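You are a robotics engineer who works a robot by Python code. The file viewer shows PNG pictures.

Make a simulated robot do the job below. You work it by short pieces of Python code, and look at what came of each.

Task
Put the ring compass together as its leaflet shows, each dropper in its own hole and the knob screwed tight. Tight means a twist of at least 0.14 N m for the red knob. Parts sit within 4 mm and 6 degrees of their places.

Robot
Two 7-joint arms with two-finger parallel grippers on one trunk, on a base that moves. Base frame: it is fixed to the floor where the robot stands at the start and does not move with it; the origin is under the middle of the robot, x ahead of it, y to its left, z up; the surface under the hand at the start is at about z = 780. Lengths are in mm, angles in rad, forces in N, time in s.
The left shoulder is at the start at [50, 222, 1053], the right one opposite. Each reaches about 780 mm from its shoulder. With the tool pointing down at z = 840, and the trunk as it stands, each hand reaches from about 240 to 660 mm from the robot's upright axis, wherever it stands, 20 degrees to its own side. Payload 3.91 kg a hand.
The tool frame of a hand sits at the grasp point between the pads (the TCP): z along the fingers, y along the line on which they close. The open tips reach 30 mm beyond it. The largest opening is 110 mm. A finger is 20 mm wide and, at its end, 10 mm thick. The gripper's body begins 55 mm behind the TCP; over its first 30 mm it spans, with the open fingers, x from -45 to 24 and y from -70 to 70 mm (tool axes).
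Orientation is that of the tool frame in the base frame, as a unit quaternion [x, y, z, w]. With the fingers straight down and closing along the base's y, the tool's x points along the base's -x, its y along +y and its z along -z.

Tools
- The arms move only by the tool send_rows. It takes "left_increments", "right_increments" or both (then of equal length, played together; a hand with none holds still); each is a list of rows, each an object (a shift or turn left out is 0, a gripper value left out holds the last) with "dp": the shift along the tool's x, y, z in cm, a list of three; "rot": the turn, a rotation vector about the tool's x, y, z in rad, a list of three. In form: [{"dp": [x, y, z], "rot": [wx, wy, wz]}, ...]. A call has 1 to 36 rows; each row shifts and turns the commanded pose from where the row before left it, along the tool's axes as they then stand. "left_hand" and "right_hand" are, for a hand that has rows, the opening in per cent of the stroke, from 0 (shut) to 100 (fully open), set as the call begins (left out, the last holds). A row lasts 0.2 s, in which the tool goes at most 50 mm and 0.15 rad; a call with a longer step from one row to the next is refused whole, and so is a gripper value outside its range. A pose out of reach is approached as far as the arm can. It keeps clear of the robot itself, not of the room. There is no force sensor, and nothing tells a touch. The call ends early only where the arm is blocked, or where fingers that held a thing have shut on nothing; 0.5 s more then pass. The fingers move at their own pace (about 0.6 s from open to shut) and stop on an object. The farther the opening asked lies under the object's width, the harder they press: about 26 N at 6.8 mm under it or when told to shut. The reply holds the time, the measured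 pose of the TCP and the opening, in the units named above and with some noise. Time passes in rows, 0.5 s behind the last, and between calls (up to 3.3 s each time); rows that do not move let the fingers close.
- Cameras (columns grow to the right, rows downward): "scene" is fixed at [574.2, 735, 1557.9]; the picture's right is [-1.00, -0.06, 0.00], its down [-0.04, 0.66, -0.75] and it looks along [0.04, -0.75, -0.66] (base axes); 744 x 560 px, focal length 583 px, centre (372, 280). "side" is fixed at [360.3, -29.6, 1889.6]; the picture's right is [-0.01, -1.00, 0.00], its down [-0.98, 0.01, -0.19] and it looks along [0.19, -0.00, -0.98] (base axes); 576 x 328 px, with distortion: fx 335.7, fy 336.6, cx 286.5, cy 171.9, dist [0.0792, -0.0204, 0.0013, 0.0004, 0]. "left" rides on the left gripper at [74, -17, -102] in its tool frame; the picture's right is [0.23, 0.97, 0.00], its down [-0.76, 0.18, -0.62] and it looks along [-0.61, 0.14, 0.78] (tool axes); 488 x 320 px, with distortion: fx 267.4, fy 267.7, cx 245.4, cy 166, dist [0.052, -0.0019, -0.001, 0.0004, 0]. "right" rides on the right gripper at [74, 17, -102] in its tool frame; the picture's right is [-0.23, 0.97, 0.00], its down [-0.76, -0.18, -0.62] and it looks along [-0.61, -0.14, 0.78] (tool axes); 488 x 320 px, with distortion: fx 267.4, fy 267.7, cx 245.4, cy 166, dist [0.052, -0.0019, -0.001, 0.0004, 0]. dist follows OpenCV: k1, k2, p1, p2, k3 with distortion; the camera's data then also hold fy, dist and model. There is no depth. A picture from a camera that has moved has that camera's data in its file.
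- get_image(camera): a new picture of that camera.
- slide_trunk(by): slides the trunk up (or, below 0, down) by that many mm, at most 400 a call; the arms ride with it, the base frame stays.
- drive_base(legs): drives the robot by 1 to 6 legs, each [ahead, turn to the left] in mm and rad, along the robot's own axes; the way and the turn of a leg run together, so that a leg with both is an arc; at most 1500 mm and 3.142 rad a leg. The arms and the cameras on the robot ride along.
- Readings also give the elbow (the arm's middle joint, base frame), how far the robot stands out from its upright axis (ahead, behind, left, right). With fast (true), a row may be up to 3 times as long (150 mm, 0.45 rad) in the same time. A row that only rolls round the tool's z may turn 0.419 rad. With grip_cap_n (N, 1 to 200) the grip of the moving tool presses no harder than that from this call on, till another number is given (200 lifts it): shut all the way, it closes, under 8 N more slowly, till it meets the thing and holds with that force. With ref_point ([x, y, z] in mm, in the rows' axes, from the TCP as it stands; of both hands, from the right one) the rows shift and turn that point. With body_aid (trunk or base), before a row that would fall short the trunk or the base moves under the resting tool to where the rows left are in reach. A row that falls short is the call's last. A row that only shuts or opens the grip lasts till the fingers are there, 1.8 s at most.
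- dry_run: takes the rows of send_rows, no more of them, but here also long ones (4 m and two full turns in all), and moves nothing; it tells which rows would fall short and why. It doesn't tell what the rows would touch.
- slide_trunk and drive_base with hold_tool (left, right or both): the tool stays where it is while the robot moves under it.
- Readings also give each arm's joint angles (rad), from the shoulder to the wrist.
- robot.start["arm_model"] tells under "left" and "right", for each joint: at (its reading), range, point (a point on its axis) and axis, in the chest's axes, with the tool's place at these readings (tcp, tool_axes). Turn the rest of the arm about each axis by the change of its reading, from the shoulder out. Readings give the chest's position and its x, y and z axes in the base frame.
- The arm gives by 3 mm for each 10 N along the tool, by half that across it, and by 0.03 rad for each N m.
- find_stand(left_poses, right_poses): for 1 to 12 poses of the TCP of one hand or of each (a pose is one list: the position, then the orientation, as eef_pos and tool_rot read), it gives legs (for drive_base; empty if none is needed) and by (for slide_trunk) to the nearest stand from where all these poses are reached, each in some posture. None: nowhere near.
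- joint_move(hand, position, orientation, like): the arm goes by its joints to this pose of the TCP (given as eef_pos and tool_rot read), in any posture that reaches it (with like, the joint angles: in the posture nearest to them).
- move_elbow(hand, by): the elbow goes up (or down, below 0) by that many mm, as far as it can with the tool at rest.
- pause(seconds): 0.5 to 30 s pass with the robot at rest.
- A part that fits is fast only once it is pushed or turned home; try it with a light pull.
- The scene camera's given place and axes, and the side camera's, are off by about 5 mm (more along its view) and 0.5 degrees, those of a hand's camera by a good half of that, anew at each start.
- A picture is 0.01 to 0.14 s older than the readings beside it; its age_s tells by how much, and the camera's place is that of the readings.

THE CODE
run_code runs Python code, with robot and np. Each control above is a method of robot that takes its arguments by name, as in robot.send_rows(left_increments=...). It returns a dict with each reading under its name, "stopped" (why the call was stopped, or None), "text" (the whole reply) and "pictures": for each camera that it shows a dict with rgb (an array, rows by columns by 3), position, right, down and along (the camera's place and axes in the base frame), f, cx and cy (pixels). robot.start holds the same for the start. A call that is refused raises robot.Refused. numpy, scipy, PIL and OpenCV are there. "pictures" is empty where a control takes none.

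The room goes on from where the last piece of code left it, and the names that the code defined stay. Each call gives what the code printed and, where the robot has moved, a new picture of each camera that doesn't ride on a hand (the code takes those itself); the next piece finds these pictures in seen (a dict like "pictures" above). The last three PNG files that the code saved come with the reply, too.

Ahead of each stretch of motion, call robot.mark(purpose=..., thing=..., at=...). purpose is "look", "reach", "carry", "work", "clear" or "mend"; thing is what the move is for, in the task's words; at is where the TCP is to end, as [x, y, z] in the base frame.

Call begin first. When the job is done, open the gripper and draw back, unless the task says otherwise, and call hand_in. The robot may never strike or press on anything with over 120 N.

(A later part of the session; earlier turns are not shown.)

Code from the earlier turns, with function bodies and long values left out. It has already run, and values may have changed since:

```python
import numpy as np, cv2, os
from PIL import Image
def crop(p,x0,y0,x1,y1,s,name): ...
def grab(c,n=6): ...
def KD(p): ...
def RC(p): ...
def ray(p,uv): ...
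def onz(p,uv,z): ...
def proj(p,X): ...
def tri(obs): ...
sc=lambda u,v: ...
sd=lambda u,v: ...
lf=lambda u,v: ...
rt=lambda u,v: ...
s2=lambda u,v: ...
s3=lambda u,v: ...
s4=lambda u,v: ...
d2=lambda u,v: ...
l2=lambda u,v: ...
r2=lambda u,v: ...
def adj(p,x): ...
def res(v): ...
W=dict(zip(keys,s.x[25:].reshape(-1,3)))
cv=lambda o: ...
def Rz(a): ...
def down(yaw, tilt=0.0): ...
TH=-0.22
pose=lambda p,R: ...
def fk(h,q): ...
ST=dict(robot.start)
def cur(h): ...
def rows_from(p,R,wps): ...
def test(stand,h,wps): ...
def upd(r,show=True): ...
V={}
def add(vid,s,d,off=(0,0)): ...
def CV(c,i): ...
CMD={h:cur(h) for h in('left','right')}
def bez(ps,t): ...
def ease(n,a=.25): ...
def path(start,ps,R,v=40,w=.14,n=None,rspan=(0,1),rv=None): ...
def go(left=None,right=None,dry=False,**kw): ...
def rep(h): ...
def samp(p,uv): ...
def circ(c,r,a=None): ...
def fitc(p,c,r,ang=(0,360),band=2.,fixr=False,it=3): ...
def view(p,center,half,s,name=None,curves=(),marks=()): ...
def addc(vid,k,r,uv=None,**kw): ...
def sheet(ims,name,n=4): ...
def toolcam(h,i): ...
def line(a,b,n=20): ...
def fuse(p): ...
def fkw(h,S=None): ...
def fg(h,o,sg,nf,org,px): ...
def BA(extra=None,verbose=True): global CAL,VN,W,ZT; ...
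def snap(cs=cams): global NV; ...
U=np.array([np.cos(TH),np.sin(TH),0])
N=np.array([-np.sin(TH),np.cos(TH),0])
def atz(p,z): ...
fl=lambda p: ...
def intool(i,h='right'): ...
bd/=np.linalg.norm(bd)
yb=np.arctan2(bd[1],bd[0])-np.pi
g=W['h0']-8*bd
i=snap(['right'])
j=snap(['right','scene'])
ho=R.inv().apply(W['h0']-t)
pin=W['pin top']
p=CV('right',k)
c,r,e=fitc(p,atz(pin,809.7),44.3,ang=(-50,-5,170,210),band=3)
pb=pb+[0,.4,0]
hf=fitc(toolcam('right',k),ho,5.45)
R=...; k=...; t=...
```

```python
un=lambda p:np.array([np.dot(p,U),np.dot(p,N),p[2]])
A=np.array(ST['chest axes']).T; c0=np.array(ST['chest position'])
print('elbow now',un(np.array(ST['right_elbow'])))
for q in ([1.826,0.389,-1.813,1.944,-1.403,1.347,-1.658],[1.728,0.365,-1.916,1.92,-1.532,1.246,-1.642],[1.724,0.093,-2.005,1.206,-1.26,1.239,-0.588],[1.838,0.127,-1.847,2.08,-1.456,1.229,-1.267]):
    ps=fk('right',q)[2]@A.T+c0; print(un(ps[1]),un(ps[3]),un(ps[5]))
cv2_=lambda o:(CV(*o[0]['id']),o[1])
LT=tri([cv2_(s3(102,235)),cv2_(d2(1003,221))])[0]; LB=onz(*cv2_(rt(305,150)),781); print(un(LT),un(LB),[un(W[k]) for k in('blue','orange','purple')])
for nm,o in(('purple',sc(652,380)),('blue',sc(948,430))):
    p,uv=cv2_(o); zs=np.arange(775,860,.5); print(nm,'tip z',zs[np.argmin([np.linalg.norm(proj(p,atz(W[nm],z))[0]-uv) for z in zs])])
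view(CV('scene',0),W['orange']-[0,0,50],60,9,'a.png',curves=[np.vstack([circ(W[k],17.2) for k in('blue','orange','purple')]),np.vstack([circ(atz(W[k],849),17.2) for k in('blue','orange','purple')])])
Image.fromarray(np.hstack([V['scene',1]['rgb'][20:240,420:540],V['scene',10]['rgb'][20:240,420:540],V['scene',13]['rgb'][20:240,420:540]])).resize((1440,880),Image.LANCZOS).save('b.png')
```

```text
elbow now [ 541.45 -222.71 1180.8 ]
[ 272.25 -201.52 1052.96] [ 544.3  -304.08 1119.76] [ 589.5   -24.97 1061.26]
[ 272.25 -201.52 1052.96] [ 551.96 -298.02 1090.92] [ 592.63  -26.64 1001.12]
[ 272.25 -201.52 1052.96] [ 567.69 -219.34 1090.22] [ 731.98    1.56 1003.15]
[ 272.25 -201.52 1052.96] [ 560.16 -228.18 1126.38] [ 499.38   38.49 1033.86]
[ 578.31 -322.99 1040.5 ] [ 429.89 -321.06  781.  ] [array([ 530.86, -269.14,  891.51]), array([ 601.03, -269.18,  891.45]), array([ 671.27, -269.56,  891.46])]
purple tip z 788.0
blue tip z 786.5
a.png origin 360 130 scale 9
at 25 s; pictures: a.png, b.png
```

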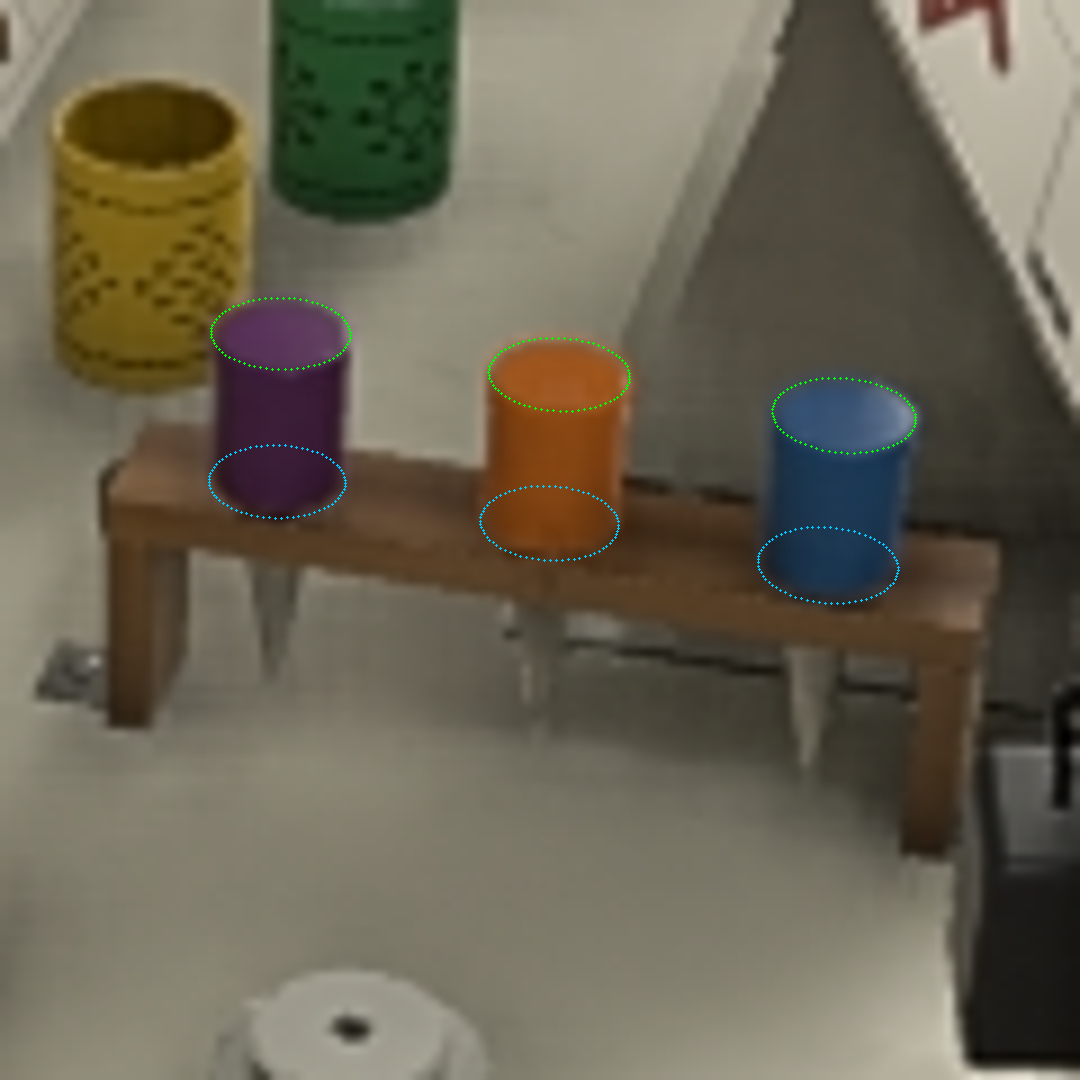

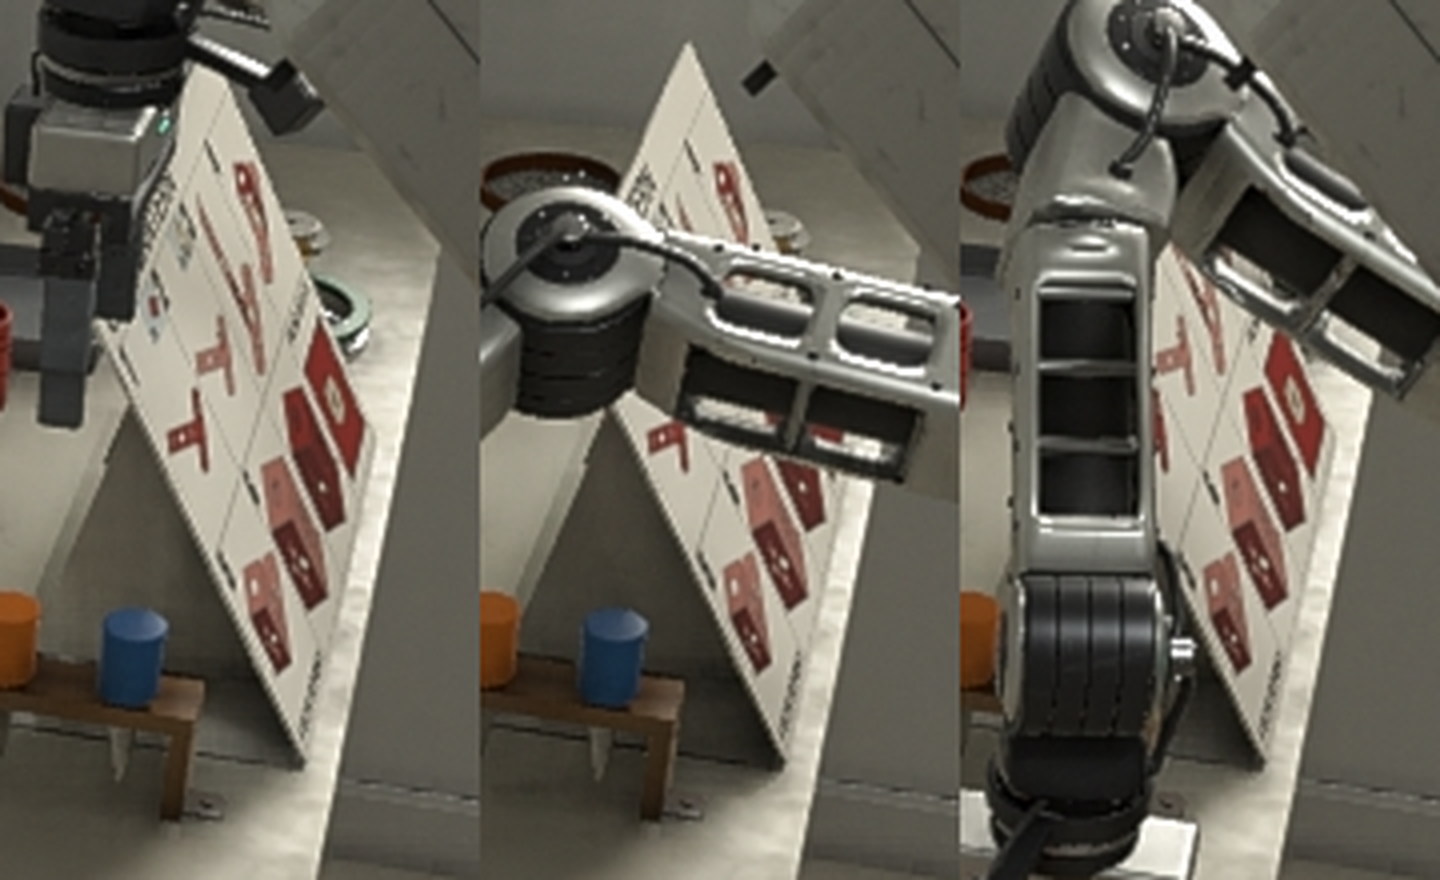

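```python
rep('left'); kb=W['knob']; print(kb)
RK=down(TH+1.9)
robot.mark(purpose='reach',thing='red knob',at=fl(atz(kb,814)))
kc=kb+[-.8,.2,0]
go(left=path(CMD['left'],[atz(kc,890),atz(kc,850),atz(kc,815.5)],RK,v=25),right=[CMD['right']],right_hand=50)
k=snap()
p=CV('left',k); t,R=intool(k,'left'); print(t,V['left',k]['fk'][0])
view(p,kb,55,9,'a.png',curves=[circ(kb,15),circ(atz(kb,779.5),15)],marks=[atz(t,kb[2])]); crop(V['right',k],0,0,488,240,3,'b.png')
```

```text
left [857.7 325.3 918.5] err [ 0.84 -0.03 -1.5 ] rot err mrad [-2.98  2.67 -1.66] open 60.4 q [1.772, 0.927, -1.761, 0.827, -1.457, 1.634, -1.323]
[861.55 326.52 795.36]
6 rows; stopped: None t 26.7 chest [227.8, -28.3, 1052.9]
  left [859.3 327.8 813.9] err [-1.45  1.08 -1.6 ] rot err mrad [-2.98  2.67 -1.66] open 60.4 q [1.55, 0.92, -1.754, 0.808, -1.436, 1.419, -1.337]
  right [497.3 -75.6 868.7] err [1.85 1.48 0.7 ] rot err mrad [ 2.81 -0.29  0.89] open 54.4 q [2.039, 0.113, -1.923, 2.091, -1.276, 1.101, 0.204]
   ('left', 14) cam-derived minus reading [ 2.04 -2.75  0.91] [ 1.96  0.59 -1.2 ]
   ('right', 14) cam-derived minus reading [-0.36 -1.99  0.1 ] [0.39 1.   2.77]
view 14
[860.32 326.43 814.35] [860.56 327.64 813.82]
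a.png origin 189 77 scale 9
at 27 s; pictures: scene, side, a.png, b.png
```

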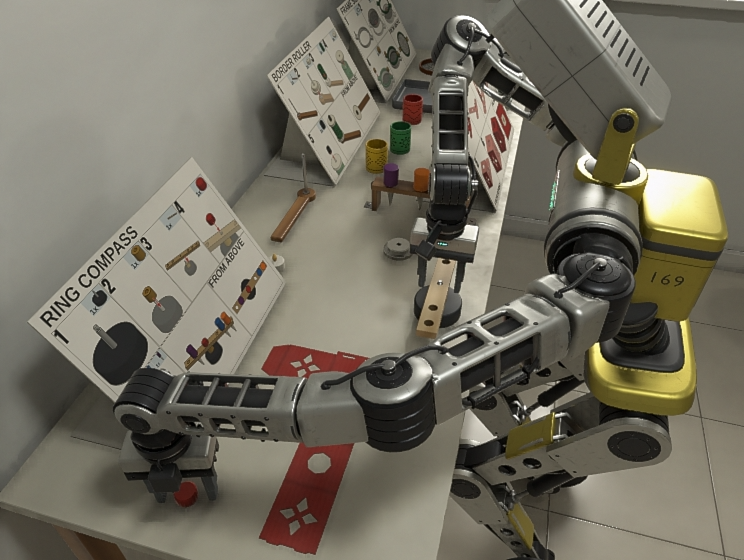

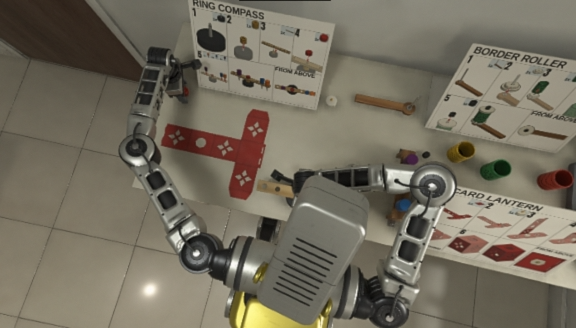

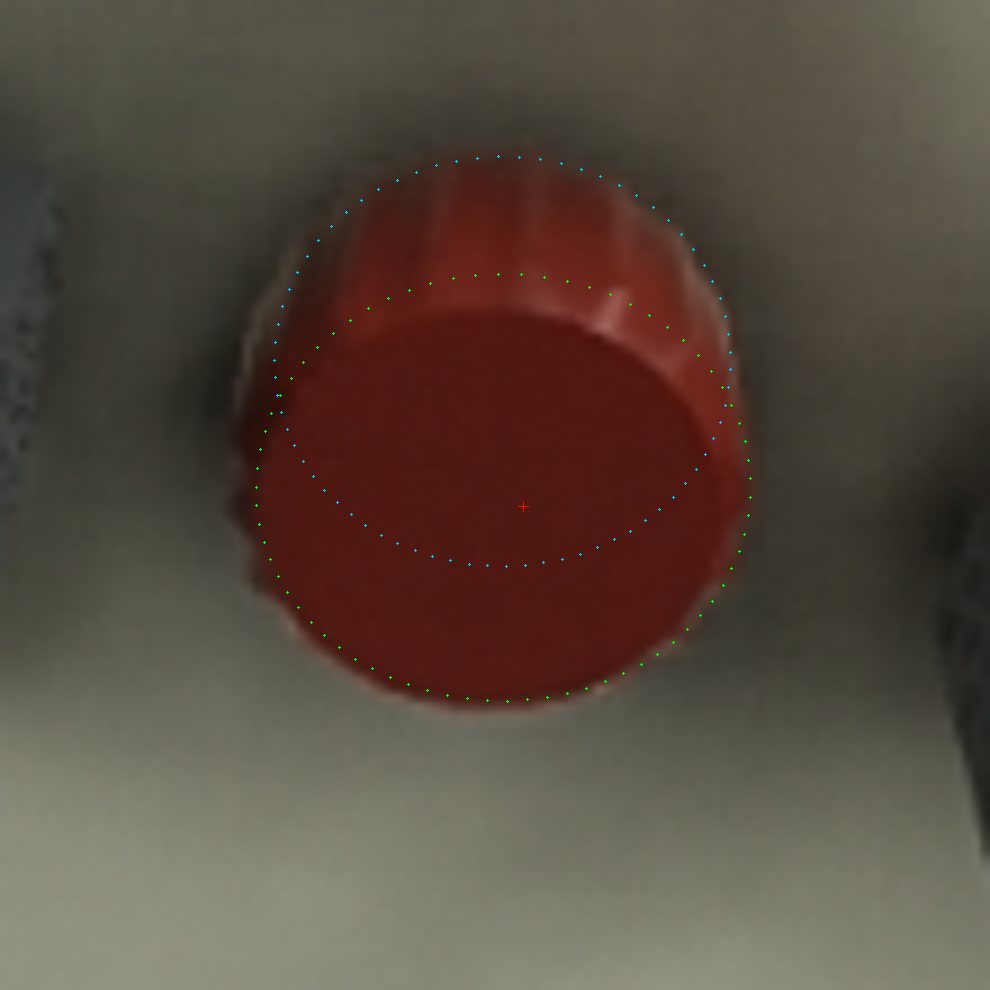

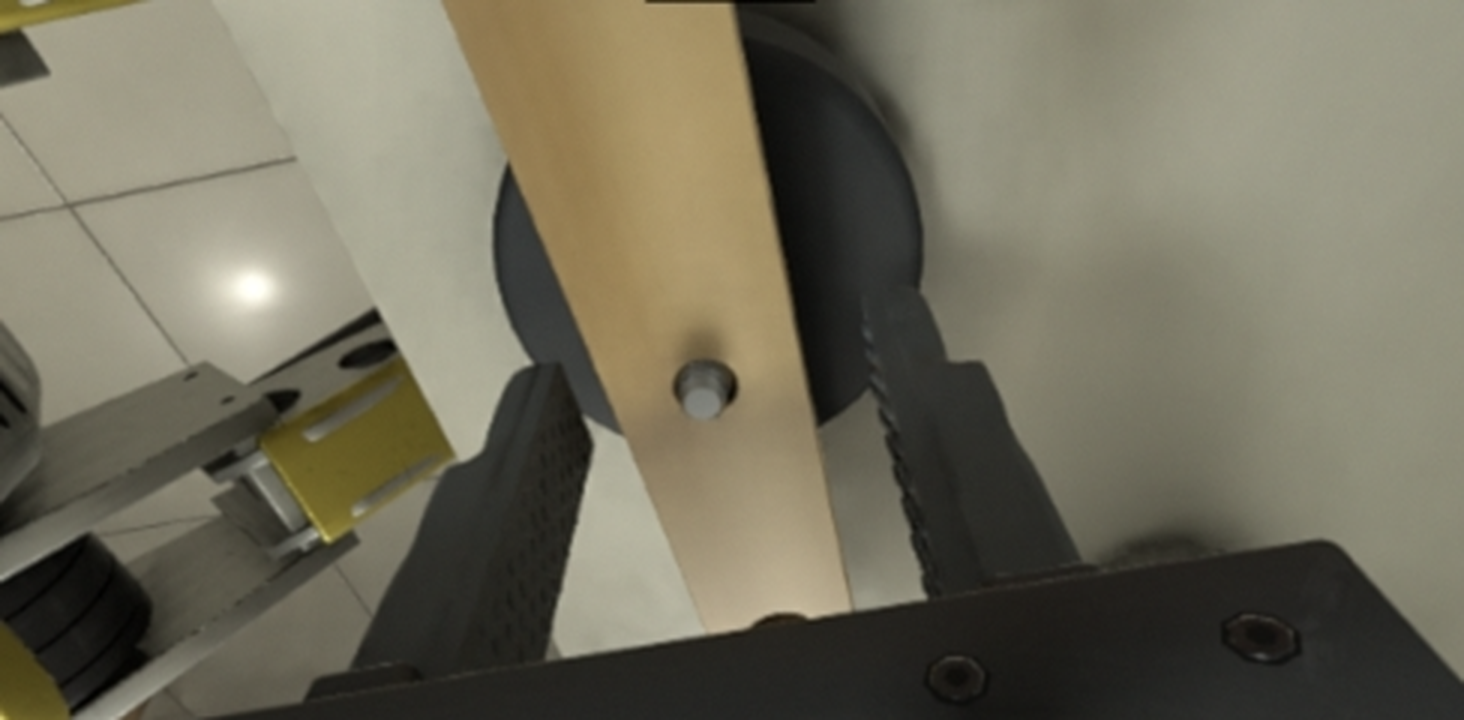

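```python
addc(('left',14),'knob',13.8,(189+490/9,77+516/9),band=1.2)
go(left=[CMD['left']],left_hand=0)
kg=snap(['left'])
robot.mark(purpose='carry',thing='red knob',at=fl(atz(pin,892)))
upd(robot.slide_trunk(by=150))
for h in CMD: CMD[h]=(CMD[h][0]+[0,0,150],CMD[h][1]); rep(h)
k=snap()
t,R=intool(kg,'left'); ko=np.array([0,0,t[2]-kb[2]]); print(t,fitc(toolcam('left',kg),ko,13.8,band=1.2),fitc(toolcam('left',k),ko,13.8,band=1.2))
view(toolcam('left',k),ko,55,9,'a.png',curves=[circ(ko,13.8),circ(ko+[0,0,15],15.5)]); crop(V['right',k],0,0,488,240,3,'b.png'); view(CV('scene',k),pin,70,7,'c.png')
```

```text
('left', 14) knob [861.99 328.14 795.36] 14.27 0.06
1 rows; stopped: None t 27.6 chest [227.8, -28.2, 1052.9]
  left [859.3 327.6 813.8] err [-1.45  0.88 -1.7 ] rot err mrad [ 2.67  2.98 -3.15] open 30.3 q [1.552, 0.92, -1.758, 0.813, -1.442, 1.419, -1.332]
   ('left', 15) cam-derived minus reading [ 1.15 -2.39  0.42] [ 0.94 -0.32  1.09]
view 15
time_s: 30.0
left_eef_pos: [858.8, 328.1, 963.3]
left_tool_rot: [0.744, -0.669, -0.002, 0.0]
left_opening: 30.3
left_joint angles: [1.559, 0.918, -1.78, 0.813, -1.428, 1.41, -1.332]
left_elbow: [576.2, 345.0, 1198.6]
right_eef_pos: [494.9, -76.1, 1016.7]
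right_tool_rot: [0.775, 0.632, 0.0, -0.002]
right_opening: 54.4
right_joint angles: [2.042, 0.11, -1.93, 2.093, -1.276, 1.093, 0.206]
right_elbow: [477.1, -336.3, 1332.9]
trunk travel left (down, up): [-445.0, 37.0]
robot x, y, heading: [227.9, -24.8, -0.255]
stands out: [592.0, 293.0, 547.0, 305.0]
chest position: [226.5, -28.1, 1204.7]
chest axes: [[0.9695, -0.2451, -0.0001], [0.2451, 0.9695, 0.0], [0.0001, 0.0, 1.0]]
  left [858.8 328.1 963.3] err [-1.95  1.38 -2.2 ] rot err mrad [ 2.67  2.98 -3.15] open 30.3 q [1.559, 0.918, -1.78, 0.813, -1.428, 1.41, -1.332]
  right [ 494.9  -76.1 1016.7] err [-0.55  0.98 -1.3 ] rot err mrad [3.1  2.53 0.89] open 54.4 q [2.042, 0.11, -1.93, 2.093, -1.276, 1.093, 0.206]
   ('left', 16) cam-derived minus reading [ 0.96 -2.57 -0.37] [2.16 0.53 1.09]
   ('right', 16) cam-derived minus reading [-0.39 -1.45  0.48] [ 0.76 -1.07  3.44]
view 16
[859.87 326.4  814.01] (array([-1.2 ,  0.24, 18.65]), np.float64(14.225738813923973), np.float64(0.10286289923090397)) (array([-1.29,  0.22, 18.65]), np.float64(14.289223794618978), np.float64(0.12221409981244857))
a.png origin 192 78 scale 9
c.png origin 370 211 scale 7
at 30 s; pictures: scene, side, a.png, b.png, c.png
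```

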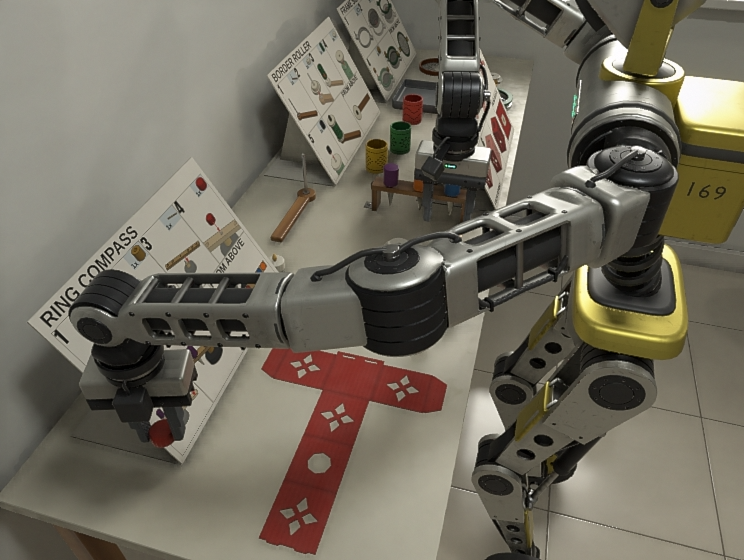

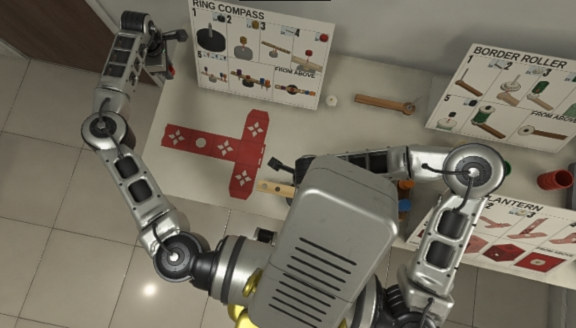

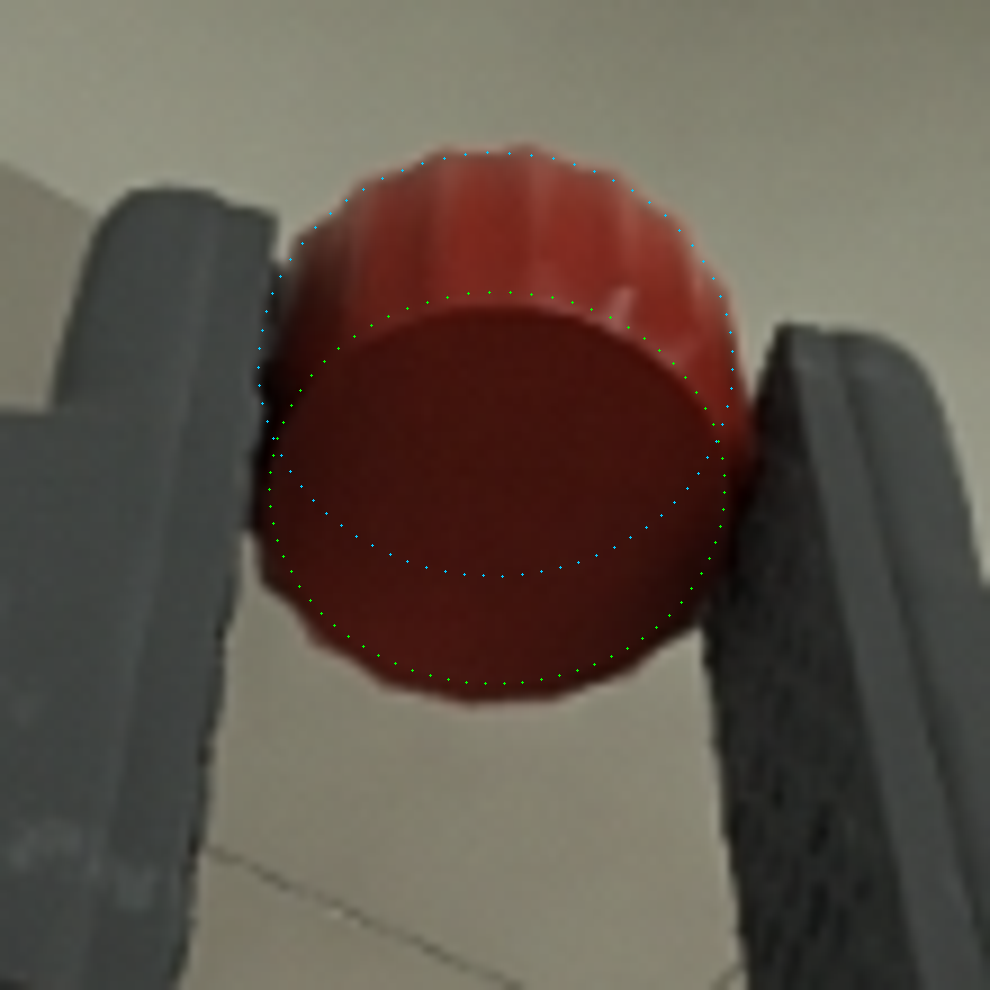

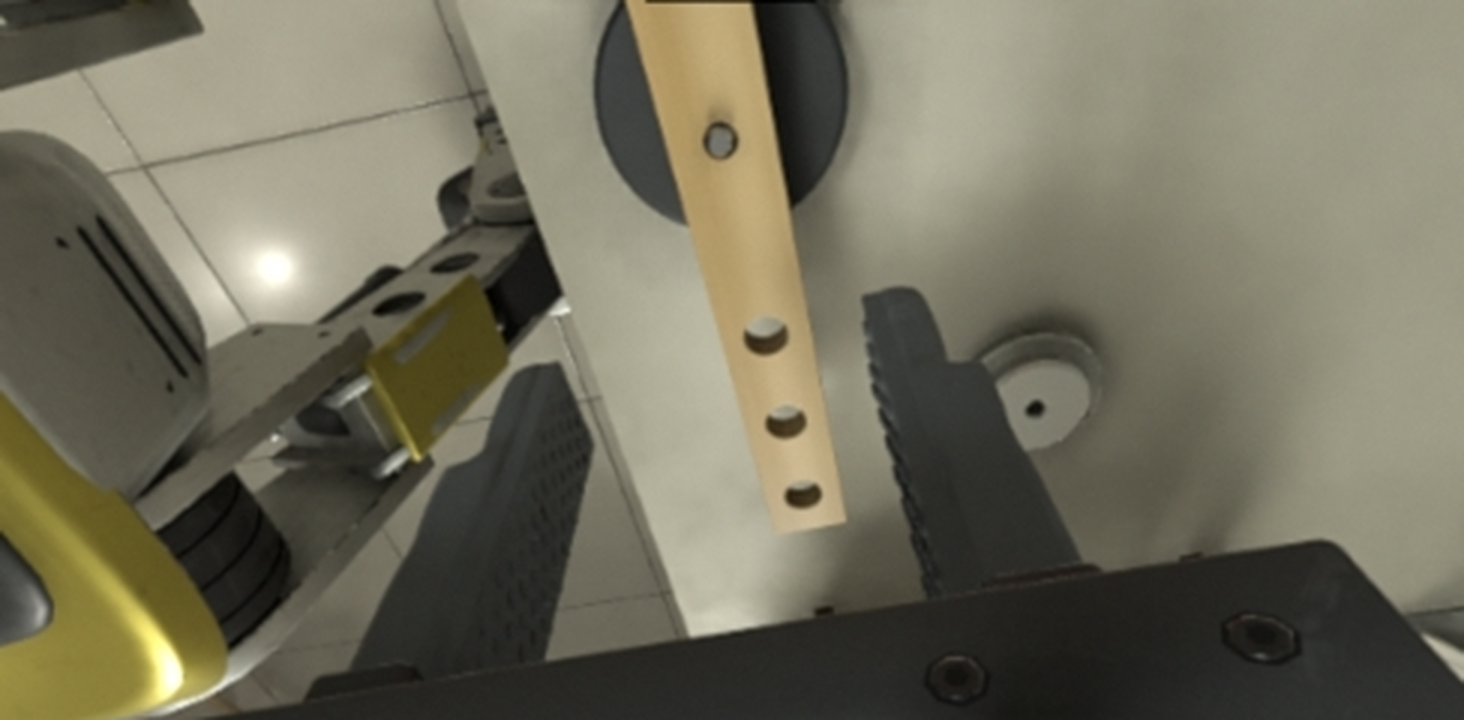

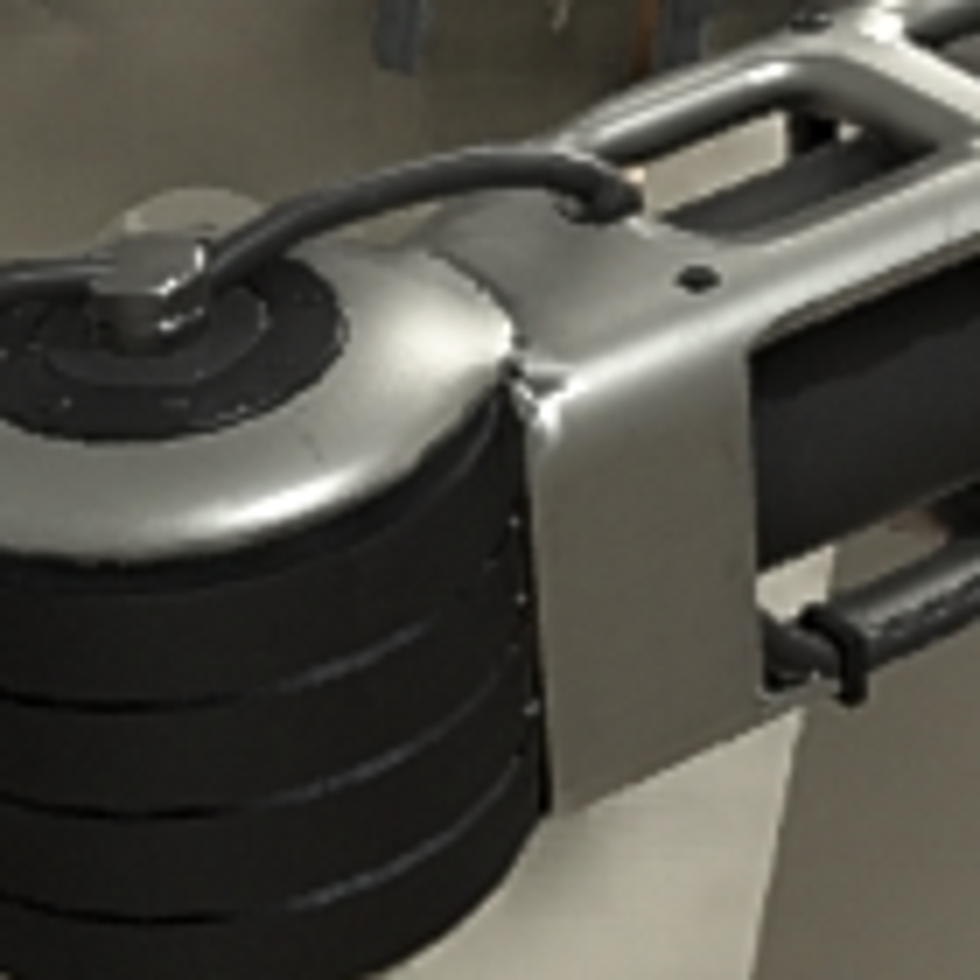

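```python
add(('right',12),10,{'pin top':(436,485)},(192,73)); add(('right',14),3,{'pin top':(702.5,401.5)})
addc(('right',16),'pin top',3.2,(720/3,143/3),band=1.); addc(('right',16),'white top',4.2,(1035/3,408/3))
BA()
pin=W['pin top']; YD=-0.2225-np.pi/2; TI=0.3; RDp=down(YD,TI)
def dgrip(c,R): return atz(c,c[2]-16)-12*R.apply([0,0,1])
og=dgrip(W['orange'],RDp)
YK=3.8
wl=path(CMD['left'],[[760,250,985],atz(pin+[20,30,0],990),atz(pin+[1,-.5,0],952)],down(YK),w=.148)
wr=path(CMD['right'],[atz(og+40*N,1015),atz(og,965)],RDp,v=36)
print(len(wl),len(wr)); go(wl,wr,dry=True)
test((0,0,0),'left',[(atz(pin,952),down(YK)),(atz(pin,890),down(YK)),(atz(pin,887),down(YK-2.7)),(atz(pin,884),down(YK-5.4))])
```

```text
('right', 16) pin top [495.97 -70.18 856.05] 3.92 0.14
('right', 16) white top [ 571.98 -252.15  798.06] 4.09 0.1
cost 63.51145526681897 179 table 779.8211700786176 fing [-0.2   0.95  0.08] 0.3840803715424954
[[-2.91 -3.84  1.39  4.78  1.3   0.35]
 [ 0.06 -1.61 -1.26  4.3  -2.42 -5.28]
 [-0.87  1.04 -5.34 -5.07 -1.24  3.49]
 [ 2.49 -0.3  -1.49 -2.61  3.53  4.67]]
  outlier ('left', 1) knob [0.03 0.95]
  outlier ('right', 0) orange [-0.21  1.28]
pin top [496.12 -70.12 856.69] [0.24 0.27 0.65]
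pin foot [496.12 -70.11 813.05] [0.28 0.32 0.91]
spacer top [ 572.38 -155.36  803.61] [0.33 0.28 0.72]
white top [ 572.37 -251.1   798.64] [0.35 0.39 0.73]
h_s2 [737.99 -39.05 794.32] [0.41 0.42 0.73]
h_s1 [729.42 -80.21 794.31] [0.38 0.38 0.73]
h0 [ 714.83 -150.68  794.33] [0.28 0.31 0.71]
h1 [ 700.16 -221.07  794.32] [0.34 0.45 0.73]
h2 [ 691.65 -262.16  794.35] [0.35 0.44 0.72]
h3 [ 683.1  -303.66  794.34] [0.53 0.5  0.73]
purple [ 596.1  -409.55  891.99] [0.59 0.68 1.04]
orange [ 527.62 -393.84  891.99] [0.51 0.59 1.05]
blue [ 459.14 -378.49  892.04] [0.44 0.57 1.04]
knob [861.87 326.9  796.04] [0.37 0.47 0.94]
20 13
20 rows: every row is in reach
left left hand would fall short: row 1, 2, 3, 4 (row 1: the arm would meet the other arm; short by 127.0 mm and 0.489 rad; no clear posture reaches the last pose from here; it does with the base -100.0 mm ahead and 0.0 to the left; it does with the tool turned by [0.017, 0.524, 0.0] rad about the base axes; with body_aid the robot looks for a place from which the rows are in reach)
at 30 s; pictures: scene, side
```

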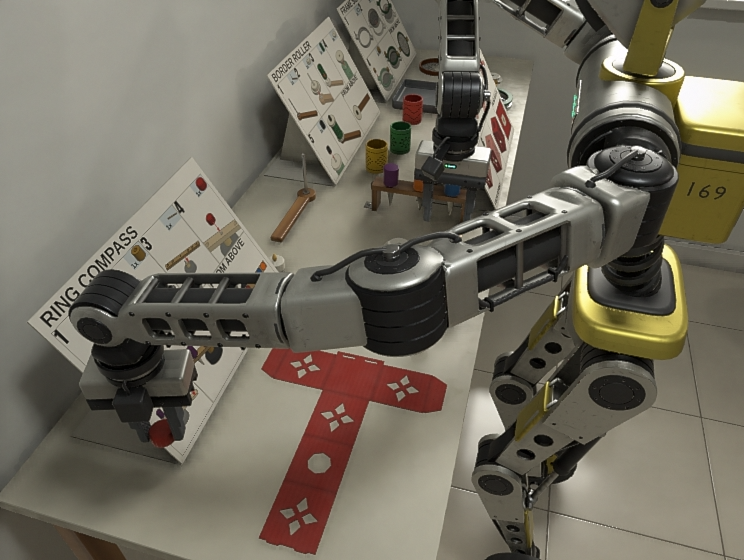

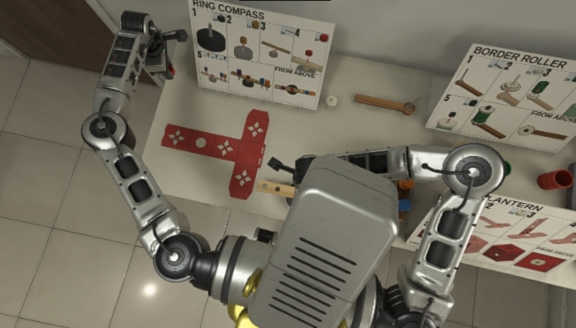

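```python
go(wl,wr)
k=snap(); print(un(np.array(ST['right_elbow'])))
test((0,0,0),'left',[(atz(pin,890),down(YK)),(atz(pin,887),down(YK-2.7)),(atz(pin,884),down(YK-5.4))])
crop(V['left',k],0,0,488,240,3,'a.png'); crop(V['right',k],0,0,488,240,3,'b.png'); view(CV('left',k),pin,20,20,'c.png',curves=[circ(pin,3.2)])
```

```text
20 rows; stopped: None t 34.3 chest [226.0, -28.6, 1200.7]
  left [497.1 -70.1 951.1] err [-0.02  0.52 -0.9 ] rot err mrad [1.25 2.54 1.54] open 30.3 q [1.553, 0.34, -1.785, 2.199, -1.714, 1.401, 2.779]
  right [ 527.1 -390.5  963.1] err [-1.3  -0.12 -1.9 ] rot err mrad [ 4.24 -0.86  1.8 ] open 54.4 q [1.897, 0.918, -2.168, 2.072, -1.696, 1.449, -0.468]
   ('left', 17) cam-derived minus reading [-0.35 -1.42 -0.16] [-2.33 -0.85 -3.34]
   ('right', 17) cam-derived minus reading [-0.43 -0.49  1.27] [-1.31  0.79 -2.44]
view 17
[ 455.8  -433.99 1254.8 ]
left every row is in reach
c.png origin 225 60 scale 20
at 34 s; pictures: scene, side, a.png, b.png, c.png
```

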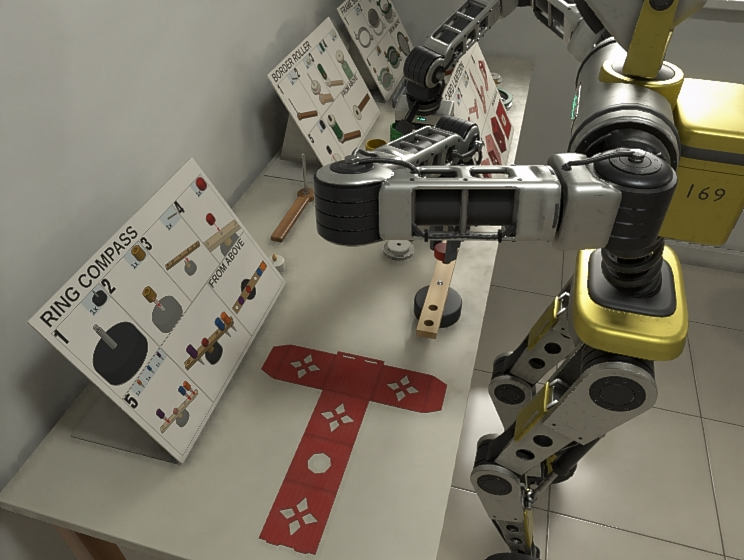

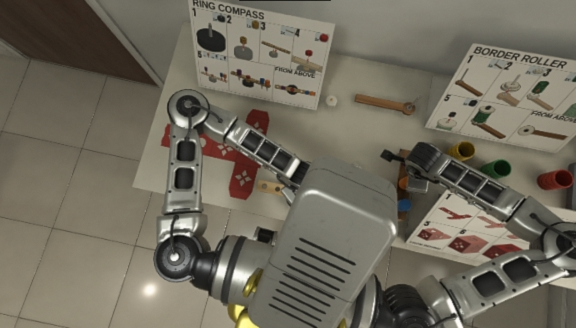

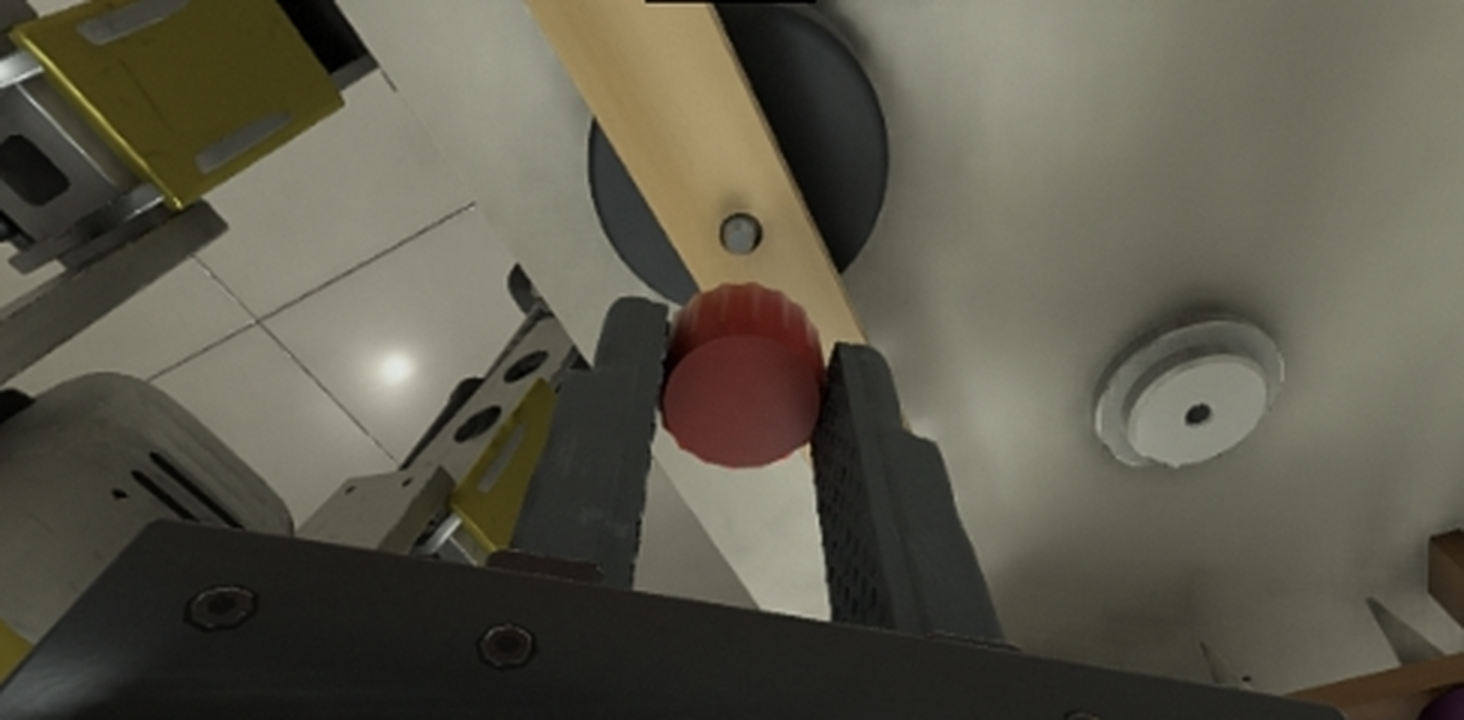

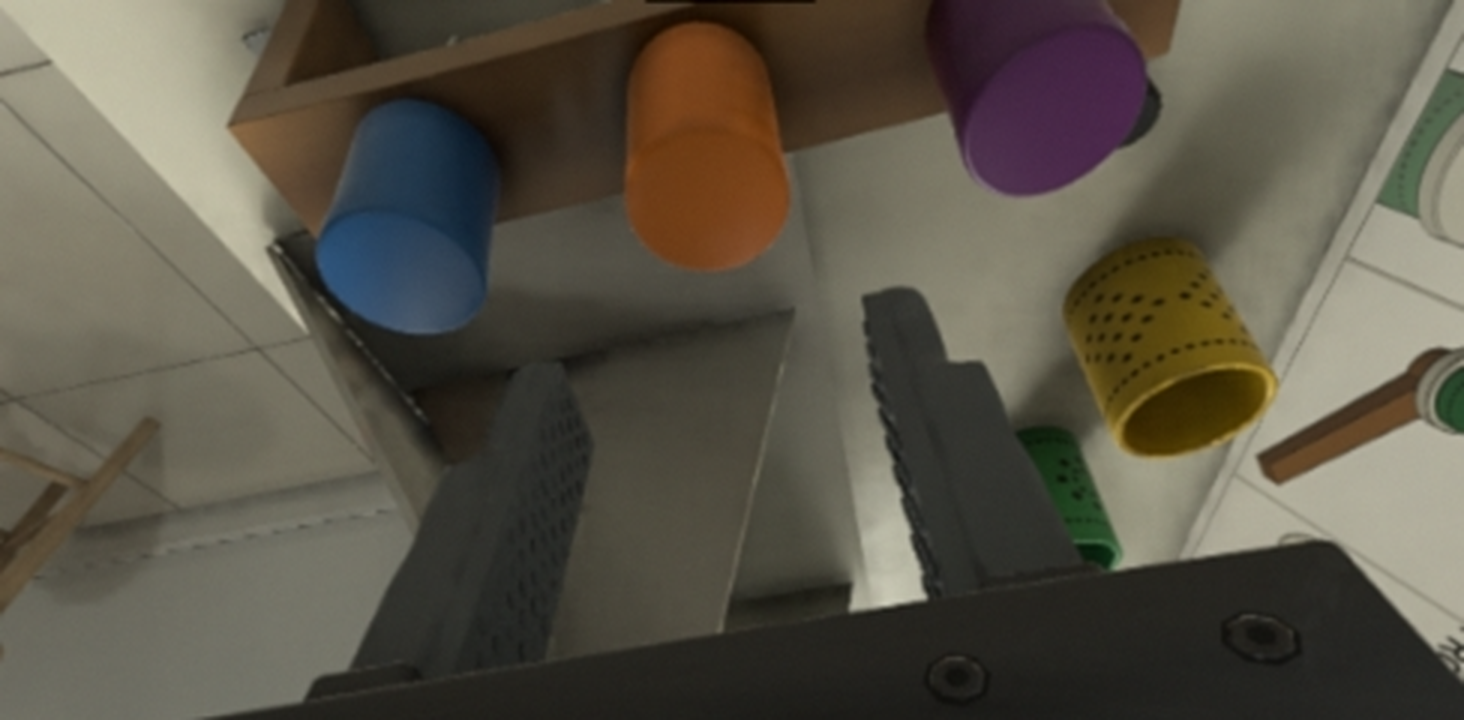

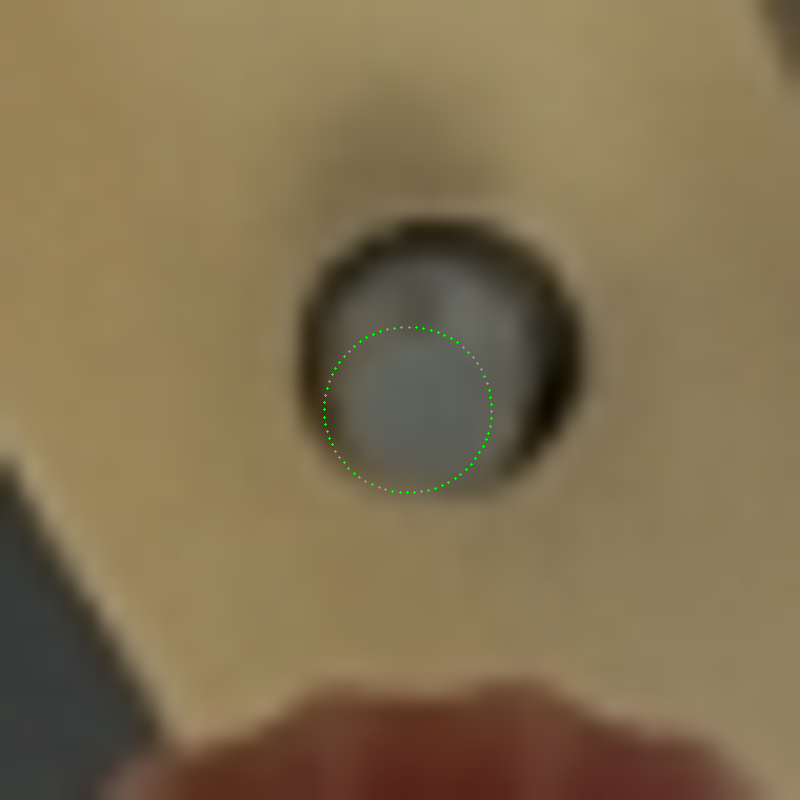

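```python
add(('left',17),20,{'pin top':(428,412)},(225,60)); addc(('left',17),'white top',4.2,(1197/3,414/3))
ims=[addc(('right',17),'blue',17,(402/3,274/3)),addc(('right',17),'orange',17,(708/3,203/3)),addc(('right',17),'purple',17,(1052/3,115/3))]
BA()
pin=W['pin top']; kb=W['knob']
t14,R14=intool(14,'left'); ko=np.array([0,0,t14[2]-.3-kb[2]]); ko,r,e=fitc(toolcam('left',17),ko+[-1,0,0],14.2,band=1.2); print('knob in tool',ko,r,e)
t,R=intool(17,'left'); print(t,CMD['left'][0],V['left',17]['fk'][0],(R*CMD['left'][1].inv()).as_rotvec()*1000,(R14*RK.inv()).as_rotvec()*1000)
print(fitc(CV('left',17),atz(pin,810.5),44.4,ang=(-60,-10,150,210)))
kbot=ko+[0,0,16]; d=pin-(t+R.apply(kbot)); print('to go',d)
pk=atz(CMD['left'][0]+d,0)
go(left=path(CMD['left'],[atz(pk,930),atz(pk,895.5)],down(YK),v=20))
k=snap(['left','scene']); t,R=intool(k,'left'); p=CV('left',k)
c,r,e=fitc(p,atz(pin,810.5),44.4,ang=(-65,-25,155,190)); print(c,r,e,'knob bottom',t+R.apply(kbot),V['left',k]['fk'][0])
view(p,c,85,6,'a.png',curves=[circ(c,r)]); view(CV('scene',k),pin,60,8,'b.png')
```

```text
('left', 17) white top [ 573.36 -250.17  798.64] 4.32 0.09
('right', 17) blue [ 459.01 -378.52  892.04] 16.84 0.21
('right', 17) orange [ 528.14 -393.29  891.99] 17.34 0.24
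('right', 17) purple [ 596.76 -409.33  891.99] 16.95 0.19
cost 67.65074878297395 189 table 779.819402213737 fing [-0.21  0.89  0.11] 0.28403057768139206
[[-2.93 -4.03  1.54  4.57  1.19  0.17]
 [ 0.41 -1.71 -0.93  4.32 -2.73 -5.53]
 [-0.92  0.89 -5.22 -5.79 -1.09  3.72]
 [ 2.36 -0.38 -1.14 -2.69  4.39  4.71]]
  outlier ('right', 0) orange [-0.13  1.39]
pin top [496.23 -70.25 856.59] [0.21 0.25 0.63]
pin foot [496.24 -70.23 812.84] [0.26 0.3  0.87]
spacer top [ 572.48 -155.31  803.56] [0.31 0.27 0.69]
white top [ 572.67 -251.02  798.29] [0.29 0.37 0.69]
h_s2 [738.09 -39.   794.33] [0.41 0.42 0.7 ]
h_s1 [729.5  -80.11 794.33] [0.37 0.37 0.7 ]
h0 [ 714.89 -150.61  794.35] [0.27 0.31 0.68]
h1 [ 700.26 -220.92  794.34] [0.33 0.44 0.7 ]
h2 [ 691.76 -261.98  794.35] [0.33 0.43 0.69]
h3 [ 683.24 -303.48  794.35] [0.49 0.48 0.7 ]
purple [ 596.42 -409.37  892.04] [0.41 0.54 0.8 ]
orange [ 527.92 -393.55  891.95] [0.33 0.45 0.79]
blue [ 459.27 -378.54  892.13] [0.38 0.42 0.77]
knob [861.89 326.89 796.03] [0.37 0.46 0.92]
knob in tool [-0.58  0.12 17.74] 14.225294300129898 0.056286451643646984
[496.6  -70.51 951.14] [497.12 -70.62 952.  ] [495.36 -69.57 950.37] [-0.05  2.38 -0.7 ] [-2.42  3.11 -2.09]
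(array([496.56, -69.78, 810.5 ]), np.float64(44.4544382961226), np.float64(0.03899714569623569))
to go [  0.09   0.72 -60.82]
4 rows; stopped: None t 35.4 chest [226.0, -28.7, 1200.7]
  left [497.3 -70.  892.7] err [ 0.09 -0.1  -2.8 ] rot err mrad [-0.65  1.89 -4.79] open 30.3 q [1.438, 0.326, -1.894, 2.135, -1.878, 1.335, 2.768]
   ('left', 18) cam-derived minus reading [ 0.22 -0.69  0.33] [-0.93  1.06  1.21]
view 18
[496.99 -69.98 810.5 ] 44.01437398229724 0.04942636036057735 knob bottom [496.94 -70.83 859.13] [495.79 -68.53 893.18]
a.png origin 161 1 scale 6
b.png origin 380 221 scale 8
at 35 s; pictures: scene, side, a.png, b.png
```

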